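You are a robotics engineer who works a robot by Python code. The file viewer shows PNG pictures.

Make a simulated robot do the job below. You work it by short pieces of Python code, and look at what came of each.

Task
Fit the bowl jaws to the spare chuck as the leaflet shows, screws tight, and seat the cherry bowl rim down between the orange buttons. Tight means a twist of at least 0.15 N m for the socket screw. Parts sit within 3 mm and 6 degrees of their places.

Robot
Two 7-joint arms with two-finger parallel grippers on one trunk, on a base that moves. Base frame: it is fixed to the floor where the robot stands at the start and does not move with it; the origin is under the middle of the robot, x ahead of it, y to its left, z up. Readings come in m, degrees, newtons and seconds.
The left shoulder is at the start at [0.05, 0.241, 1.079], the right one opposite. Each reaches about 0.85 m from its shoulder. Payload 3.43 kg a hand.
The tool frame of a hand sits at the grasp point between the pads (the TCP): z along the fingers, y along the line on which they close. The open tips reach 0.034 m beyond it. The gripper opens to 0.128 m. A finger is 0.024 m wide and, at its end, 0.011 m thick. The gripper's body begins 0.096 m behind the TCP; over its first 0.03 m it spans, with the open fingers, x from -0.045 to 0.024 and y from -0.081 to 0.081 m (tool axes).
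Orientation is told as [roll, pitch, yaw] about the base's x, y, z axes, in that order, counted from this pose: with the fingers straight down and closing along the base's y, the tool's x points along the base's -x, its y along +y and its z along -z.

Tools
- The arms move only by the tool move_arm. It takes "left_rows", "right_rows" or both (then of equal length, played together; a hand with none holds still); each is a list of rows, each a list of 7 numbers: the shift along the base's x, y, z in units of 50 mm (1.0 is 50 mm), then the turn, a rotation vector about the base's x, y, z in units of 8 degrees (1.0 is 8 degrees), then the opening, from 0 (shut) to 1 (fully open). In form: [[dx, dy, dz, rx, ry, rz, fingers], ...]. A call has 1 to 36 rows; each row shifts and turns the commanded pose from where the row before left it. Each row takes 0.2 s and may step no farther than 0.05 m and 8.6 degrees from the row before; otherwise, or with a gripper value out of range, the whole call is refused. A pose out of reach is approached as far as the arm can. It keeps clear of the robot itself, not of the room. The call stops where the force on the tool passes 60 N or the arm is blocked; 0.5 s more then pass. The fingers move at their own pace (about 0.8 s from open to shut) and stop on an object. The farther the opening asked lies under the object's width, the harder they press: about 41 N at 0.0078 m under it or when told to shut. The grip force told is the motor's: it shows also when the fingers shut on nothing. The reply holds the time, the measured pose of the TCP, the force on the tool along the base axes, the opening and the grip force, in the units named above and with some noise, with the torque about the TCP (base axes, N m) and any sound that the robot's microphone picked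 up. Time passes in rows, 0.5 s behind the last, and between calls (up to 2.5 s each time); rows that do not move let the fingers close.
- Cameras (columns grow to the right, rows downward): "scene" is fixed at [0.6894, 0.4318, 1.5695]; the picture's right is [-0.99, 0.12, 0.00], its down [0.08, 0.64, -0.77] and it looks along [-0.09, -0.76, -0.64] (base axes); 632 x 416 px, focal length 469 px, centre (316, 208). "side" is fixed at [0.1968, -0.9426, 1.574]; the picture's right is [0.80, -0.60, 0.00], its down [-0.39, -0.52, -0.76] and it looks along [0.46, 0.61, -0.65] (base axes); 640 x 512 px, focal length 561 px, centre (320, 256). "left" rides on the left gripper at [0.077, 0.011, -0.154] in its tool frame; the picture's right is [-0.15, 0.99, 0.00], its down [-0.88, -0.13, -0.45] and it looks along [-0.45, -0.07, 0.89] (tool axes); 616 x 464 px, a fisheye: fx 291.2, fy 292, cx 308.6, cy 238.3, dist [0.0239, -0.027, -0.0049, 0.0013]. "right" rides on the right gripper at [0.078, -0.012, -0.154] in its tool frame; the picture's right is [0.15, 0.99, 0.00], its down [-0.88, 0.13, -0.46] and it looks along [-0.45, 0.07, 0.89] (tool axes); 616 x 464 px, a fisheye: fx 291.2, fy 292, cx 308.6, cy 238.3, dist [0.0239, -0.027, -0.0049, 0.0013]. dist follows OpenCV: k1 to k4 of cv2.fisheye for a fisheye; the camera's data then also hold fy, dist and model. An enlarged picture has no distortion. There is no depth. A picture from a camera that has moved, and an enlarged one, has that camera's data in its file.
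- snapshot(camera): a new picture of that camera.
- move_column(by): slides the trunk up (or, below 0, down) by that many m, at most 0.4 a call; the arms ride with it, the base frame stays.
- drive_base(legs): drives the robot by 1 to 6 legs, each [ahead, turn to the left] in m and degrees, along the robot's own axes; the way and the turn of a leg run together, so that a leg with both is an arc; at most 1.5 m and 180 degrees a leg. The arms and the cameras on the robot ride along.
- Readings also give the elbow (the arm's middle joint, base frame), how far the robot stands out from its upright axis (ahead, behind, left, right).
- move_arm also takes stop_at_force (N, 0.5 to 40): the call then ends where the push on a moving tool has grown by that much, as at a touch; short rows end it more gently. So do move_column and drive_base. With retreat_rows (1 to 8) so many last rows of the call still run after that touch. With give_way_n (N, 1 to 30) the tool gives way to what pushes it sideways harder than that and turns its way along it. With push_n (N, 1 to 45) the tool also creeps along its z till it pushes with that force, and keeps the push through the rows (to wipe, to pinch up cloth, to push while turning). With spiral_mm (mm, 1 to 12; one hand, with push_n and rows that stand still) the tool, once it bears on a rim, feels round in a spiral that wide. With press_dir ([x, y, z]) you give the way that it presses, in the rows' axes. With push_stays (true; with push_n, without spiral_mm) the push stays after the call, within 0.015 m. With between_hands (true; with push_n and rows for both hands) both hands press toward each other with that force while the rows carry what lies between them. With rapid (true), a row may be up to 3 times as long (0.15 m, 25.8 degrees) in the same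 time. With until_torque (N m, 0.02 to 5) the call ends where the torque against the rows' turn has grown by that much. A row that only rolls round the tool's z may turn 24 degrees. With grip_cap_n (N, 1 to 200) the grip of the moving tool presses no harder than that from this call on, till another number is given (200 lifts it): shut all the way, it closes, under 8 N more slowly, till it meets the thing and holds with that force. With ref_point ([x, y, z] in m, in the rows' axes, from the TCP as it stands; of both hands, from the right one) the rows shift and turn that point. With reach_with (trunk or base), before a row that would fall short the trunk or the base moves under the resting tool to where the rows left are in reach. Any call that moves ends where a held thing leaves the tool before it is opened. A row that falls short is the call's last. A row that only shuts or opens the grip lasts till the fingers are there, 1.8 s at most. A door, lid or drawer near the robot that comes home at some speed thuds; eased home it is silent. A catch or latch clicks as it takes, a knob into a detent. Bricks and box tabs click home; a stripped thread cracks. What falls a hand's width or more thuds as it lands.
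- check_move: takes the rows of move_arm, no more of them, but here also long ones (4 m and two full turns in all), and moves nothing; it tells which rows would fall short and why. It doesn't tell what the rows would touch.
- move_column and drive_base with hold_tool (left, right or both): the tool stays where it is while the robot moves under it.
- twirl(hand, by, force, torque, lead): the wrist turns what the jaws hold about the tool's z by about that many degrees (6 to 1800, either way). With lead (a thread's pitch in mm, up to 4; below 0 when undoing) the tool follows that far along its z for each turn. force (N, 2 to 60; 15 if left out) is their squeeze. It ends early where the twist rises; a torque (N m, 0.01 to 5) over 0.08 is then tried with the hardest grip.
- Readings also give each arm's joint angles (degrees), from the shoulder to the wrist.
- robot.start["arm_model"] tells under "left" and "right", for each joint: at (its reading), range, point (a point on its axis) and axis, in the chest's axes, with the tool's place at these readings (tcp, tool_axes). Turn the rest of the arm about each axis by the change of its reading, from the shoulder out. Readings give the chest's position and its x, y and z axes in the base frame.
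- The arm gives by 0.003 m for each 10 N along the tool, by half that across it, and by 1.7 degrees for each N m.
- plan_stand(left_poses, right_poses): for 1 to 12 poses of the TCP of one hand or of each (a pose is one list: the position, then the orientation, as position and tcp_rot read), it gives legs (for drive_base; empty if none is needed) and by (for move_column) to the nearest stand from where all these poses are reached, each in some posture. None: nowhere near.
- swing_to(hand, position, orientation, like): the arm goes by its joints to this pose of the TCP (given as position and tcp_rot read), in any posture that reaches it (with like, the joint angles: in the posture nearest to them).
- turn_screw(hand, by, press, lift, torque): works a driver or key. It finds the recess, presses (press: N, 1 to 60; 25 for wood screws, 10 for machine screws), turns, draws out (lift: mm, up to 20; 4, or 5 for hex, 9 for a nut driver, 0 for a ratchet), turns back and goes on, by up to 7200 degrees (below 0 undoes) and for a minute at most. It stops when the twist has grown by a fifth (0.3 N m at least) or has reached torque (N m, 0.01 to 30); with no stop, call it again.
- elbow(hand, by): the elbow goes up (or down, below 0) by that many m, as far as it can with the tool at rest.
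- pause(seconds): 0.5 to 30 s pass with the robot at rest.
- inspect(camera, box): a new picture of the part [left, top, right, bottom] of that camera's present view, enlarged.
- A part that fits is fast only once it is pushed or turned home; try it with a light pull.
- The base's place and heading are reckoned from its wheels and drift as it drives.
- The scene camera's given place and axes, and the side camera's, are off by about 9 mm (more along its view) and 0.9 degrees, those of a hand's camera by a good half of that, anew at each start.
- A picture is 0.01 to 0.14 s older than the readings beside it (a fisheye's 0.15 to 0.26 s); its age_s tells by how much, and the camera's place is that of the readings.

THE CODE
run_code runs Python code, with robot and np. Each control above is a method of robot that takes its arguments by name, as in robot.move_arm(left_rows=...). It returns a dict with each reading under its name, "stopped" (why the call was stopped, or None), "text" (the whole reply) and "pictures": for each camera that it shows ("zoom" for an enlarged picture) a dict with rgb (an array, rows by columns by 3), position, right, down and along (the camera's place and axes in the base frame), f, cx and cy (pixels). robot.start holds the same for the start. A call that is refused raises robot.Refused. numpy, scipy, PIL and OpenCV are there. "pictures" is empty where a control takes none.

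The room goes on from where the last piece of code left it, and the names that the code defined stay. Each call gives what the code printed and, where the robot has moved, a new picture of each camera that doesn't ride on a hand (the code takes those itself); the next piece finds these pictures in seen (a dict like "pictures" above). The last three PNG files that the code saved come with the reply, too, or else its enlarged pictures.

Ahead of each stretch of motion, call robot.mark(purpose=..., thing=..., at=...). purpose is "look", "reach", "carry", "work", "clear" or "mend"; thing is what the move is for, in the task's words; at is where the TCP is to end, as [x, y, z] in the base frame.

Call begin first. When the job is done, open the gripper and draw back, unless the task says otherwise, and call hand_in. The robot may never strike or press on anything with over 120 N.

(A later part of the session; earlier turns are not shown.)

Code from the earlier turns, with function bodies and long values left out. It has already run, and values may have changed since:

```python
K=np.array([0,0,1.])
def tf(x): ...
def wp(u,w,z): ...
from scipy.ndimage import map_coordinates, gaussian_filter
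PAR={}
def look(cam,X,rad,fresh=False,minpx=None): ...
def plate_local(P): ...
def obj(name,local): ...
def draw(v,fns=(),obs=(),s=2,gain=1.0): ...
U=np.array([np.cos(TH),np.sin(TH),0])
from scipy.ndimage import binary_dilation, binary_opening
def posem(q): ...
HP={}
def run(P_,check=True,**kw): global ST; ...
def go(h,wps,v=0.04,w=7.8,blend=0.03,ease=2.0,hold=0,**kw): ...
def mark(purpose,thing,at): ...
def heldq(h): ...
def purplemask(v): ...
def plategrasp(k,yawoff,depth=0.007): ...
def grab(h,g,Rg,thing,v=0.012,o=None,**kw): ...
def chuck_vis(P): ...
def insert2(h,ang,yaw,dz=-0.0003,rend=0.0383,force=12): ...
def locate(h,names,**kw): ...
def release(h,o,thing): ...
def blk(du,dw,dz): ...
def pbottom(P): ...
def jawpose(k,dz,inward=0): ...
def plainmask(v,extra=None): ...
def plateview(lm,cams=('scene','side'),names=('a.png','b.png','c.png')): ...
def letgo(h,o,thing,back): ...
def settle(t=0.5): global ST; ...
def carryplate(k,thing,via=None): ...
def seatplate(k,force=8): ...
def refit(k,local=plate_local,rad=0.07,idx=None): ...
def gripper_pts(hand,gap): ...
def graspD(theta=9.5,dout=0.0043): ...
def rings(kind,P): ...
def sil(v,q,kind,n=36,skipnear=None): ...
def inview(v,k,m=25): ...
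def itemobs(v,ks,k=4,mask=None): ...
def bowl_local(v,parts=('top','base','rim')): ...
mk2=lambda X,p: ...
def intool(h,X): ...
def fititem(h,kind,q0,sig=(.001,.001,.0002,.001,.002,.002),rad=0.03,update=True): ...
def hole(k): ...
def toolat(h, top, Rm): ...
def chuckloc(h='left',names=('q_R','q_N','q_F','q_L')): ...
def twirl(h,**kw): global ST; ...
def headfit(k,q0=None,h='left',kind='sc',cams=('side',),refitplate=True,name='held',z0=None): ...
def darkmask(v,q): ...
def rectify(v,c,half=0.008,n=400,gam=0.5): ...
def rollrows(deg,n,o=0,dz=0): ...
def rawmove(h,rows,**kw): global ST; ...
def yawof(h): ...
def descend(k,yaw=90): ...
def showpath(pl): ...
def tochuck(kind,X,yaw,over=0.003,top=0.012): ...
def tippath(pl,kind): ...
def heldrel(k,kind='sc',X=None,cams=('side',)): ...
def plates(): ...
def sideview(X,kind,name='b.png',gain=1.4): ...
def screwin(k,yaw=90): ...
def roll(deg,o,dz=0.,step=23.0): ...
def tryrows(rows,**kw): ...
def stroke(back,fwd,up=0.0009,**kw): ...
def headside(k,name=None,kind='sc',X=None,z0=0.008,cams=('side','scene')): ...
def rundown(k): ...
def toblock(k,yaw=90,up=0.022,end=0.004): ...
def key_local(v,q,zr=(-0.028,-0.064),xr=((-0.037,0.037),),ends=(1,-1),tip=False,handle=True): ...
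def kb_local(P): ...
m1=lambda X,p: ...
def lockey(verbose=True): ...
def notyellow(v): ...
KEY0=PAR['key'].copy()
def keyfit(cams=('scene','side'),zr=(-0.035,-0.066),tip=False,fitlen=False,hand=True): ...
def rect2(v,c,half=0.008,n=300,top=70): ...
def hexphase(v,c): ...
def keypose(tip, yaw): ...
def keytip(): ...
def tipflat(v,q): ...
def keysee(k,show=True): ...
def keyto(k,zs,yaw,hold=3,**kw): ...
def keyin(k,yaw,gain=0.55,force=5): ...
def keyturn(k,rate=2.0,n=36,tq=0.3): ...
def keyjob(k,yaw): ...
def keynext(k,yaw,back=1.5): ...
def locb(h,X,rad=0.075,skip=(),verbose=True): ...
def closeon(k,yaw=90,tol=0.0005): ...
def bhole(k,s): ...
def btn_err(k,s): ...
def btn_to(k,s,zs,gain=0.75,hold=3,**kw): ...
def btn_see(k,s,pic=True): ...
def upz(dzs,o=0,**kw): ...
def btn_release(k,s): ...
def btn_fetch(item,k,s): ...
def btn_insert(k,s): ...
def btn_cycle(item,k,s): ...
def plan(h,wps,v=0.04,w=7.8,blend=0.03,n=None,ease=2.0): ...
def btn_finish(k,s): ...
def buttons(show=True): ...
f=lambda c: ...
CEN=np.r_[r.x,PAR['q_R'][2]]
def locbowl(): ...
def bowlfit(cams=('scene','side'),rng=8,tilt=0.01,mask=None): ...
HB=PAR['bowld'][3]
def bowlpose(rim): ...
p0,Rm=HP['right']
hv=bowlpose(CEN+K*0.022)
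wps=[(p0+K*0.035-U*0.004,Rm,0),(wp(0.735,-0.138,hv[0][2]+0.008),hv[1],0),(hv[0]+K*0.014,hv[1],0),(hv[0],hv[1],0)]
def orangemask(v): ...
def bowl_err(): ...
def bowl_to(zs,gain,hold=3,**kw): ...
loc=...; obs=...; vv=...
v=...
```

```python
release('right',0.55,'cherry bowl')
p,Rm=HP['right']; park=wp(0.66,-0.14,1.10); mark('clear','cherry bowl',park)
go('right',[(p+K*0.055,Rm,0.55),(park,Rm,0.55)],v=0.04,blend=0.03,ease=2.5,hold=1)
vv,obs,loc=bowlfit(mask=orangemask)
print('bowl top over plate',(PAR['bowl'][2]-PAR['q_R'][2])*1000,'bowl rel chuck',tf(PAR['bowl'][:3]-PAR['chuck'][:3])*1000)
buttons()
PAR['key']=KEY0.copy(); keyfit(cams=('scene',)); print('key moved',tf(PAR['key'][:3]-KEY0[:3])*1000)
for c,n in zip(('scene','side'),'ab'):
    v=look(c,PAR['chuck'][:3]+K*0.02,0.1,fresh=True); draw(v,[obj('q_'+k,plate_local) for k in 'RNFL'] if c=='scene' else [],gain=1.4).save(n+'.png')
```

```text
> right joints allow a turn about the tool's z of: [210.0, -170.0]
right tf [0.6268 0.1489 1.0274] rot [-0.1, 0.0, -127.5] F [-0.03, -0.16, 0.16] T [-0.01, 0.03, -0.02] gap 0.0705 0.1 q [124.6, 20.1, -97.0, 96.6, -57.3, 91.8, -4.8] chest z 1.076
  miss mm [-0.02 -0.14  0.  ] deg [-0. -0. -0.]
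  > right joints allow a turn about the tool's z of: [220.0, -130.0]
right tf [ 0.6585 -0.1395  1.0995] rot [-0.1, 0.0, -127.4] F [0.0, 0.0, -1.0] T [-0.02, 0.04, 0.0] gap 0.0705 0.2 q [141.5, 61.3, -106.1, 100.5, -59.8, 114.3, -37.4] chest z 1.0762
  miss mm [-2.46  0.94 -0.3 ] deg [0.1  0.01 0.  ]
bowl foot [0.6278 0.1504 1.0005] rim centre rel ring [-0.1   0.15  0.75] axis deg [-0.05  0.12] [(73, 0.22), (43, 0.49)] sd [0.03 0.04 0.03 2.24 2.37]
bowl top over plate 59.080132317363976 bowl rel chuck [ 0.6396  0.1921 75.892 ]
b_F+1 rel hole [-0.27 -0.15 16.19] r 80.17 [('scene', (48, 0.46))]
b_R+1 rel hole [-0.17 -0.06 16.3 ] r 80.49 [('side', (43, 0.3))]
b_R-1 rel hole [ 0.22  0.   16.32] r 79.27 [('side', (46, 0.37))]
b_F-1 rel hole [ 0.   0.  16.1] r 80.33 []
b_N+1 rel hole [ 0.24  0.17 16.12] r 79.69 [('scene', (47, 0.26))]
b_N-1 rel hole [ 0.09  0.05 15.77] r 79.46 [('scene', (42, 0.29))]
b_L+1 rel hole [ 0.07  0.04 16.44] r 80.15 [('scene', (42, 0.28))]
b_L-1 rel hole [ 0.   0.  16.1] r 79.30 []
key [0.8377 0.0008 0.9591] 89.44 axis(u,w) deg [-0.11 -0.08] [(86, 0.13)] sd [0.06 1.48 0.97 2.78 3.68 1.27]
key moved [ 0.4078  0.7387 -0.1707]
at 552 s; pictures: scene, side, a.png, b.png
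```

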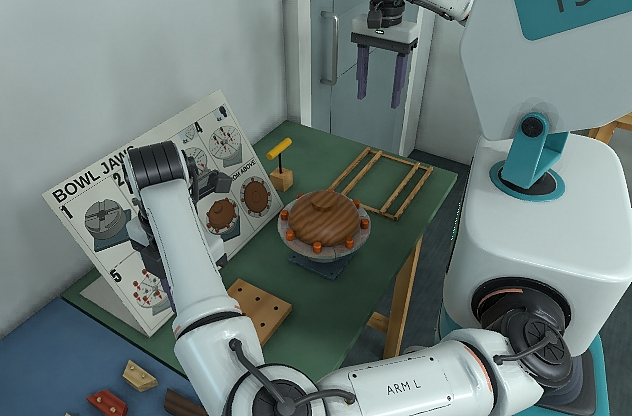

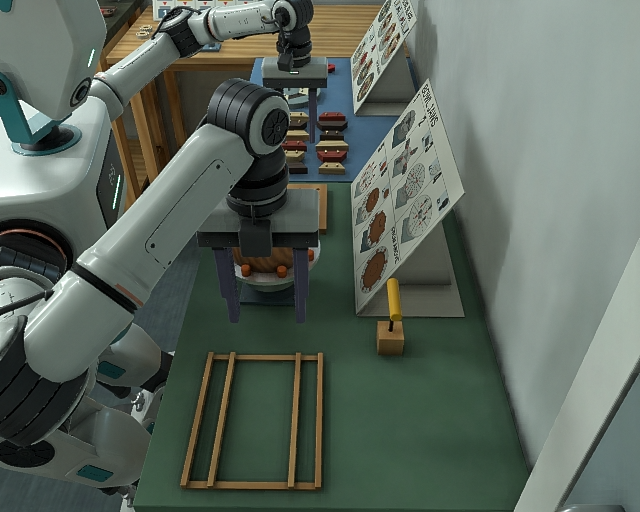

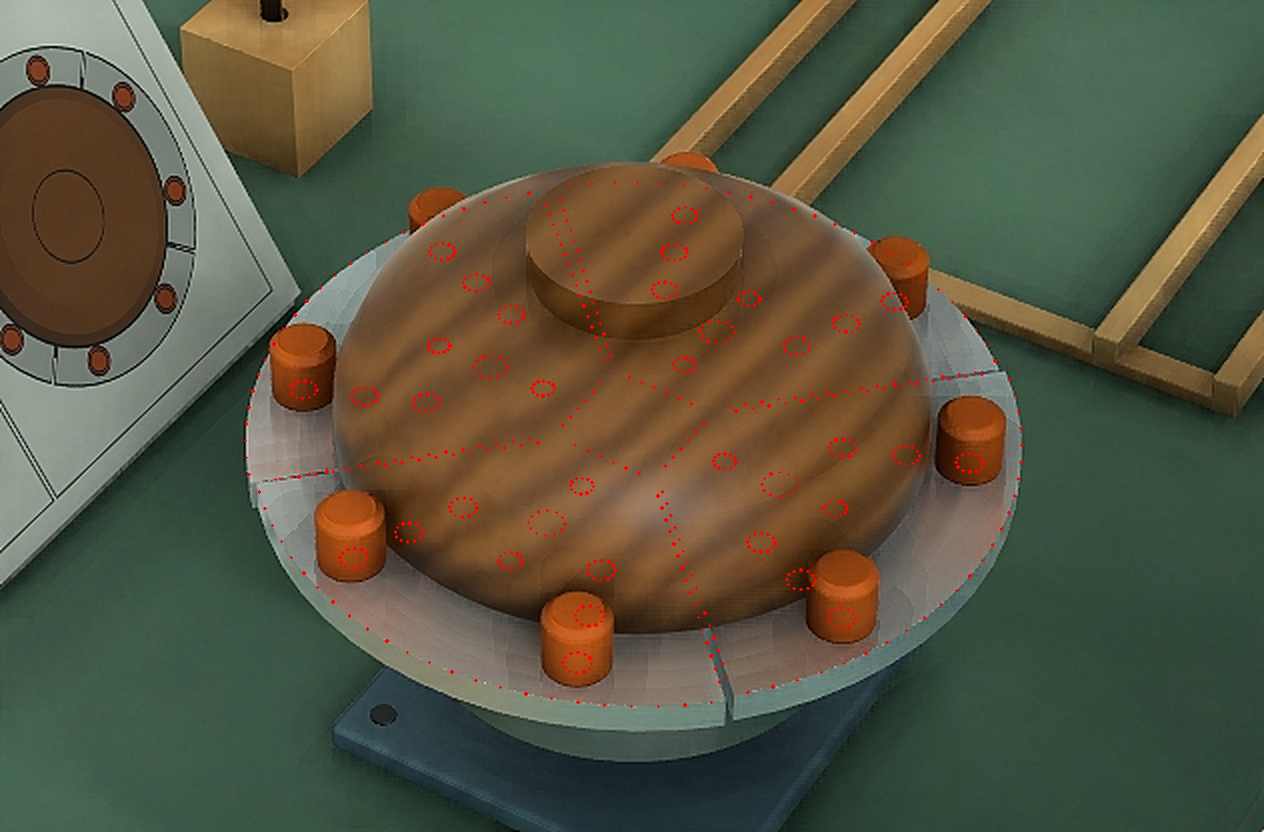

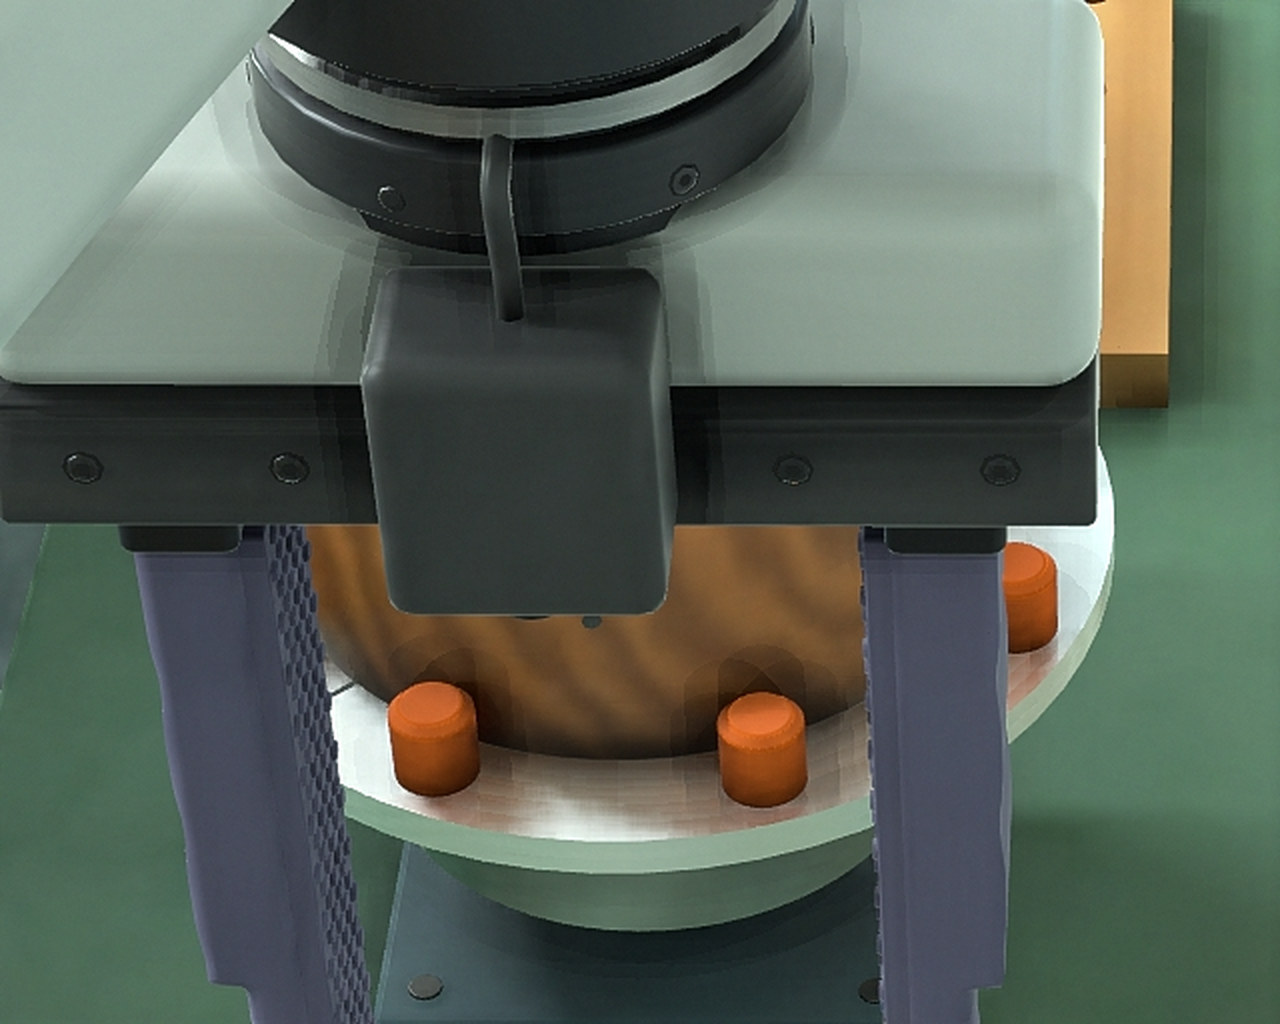

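Request:
hand_in()

```text
Handed in.
```

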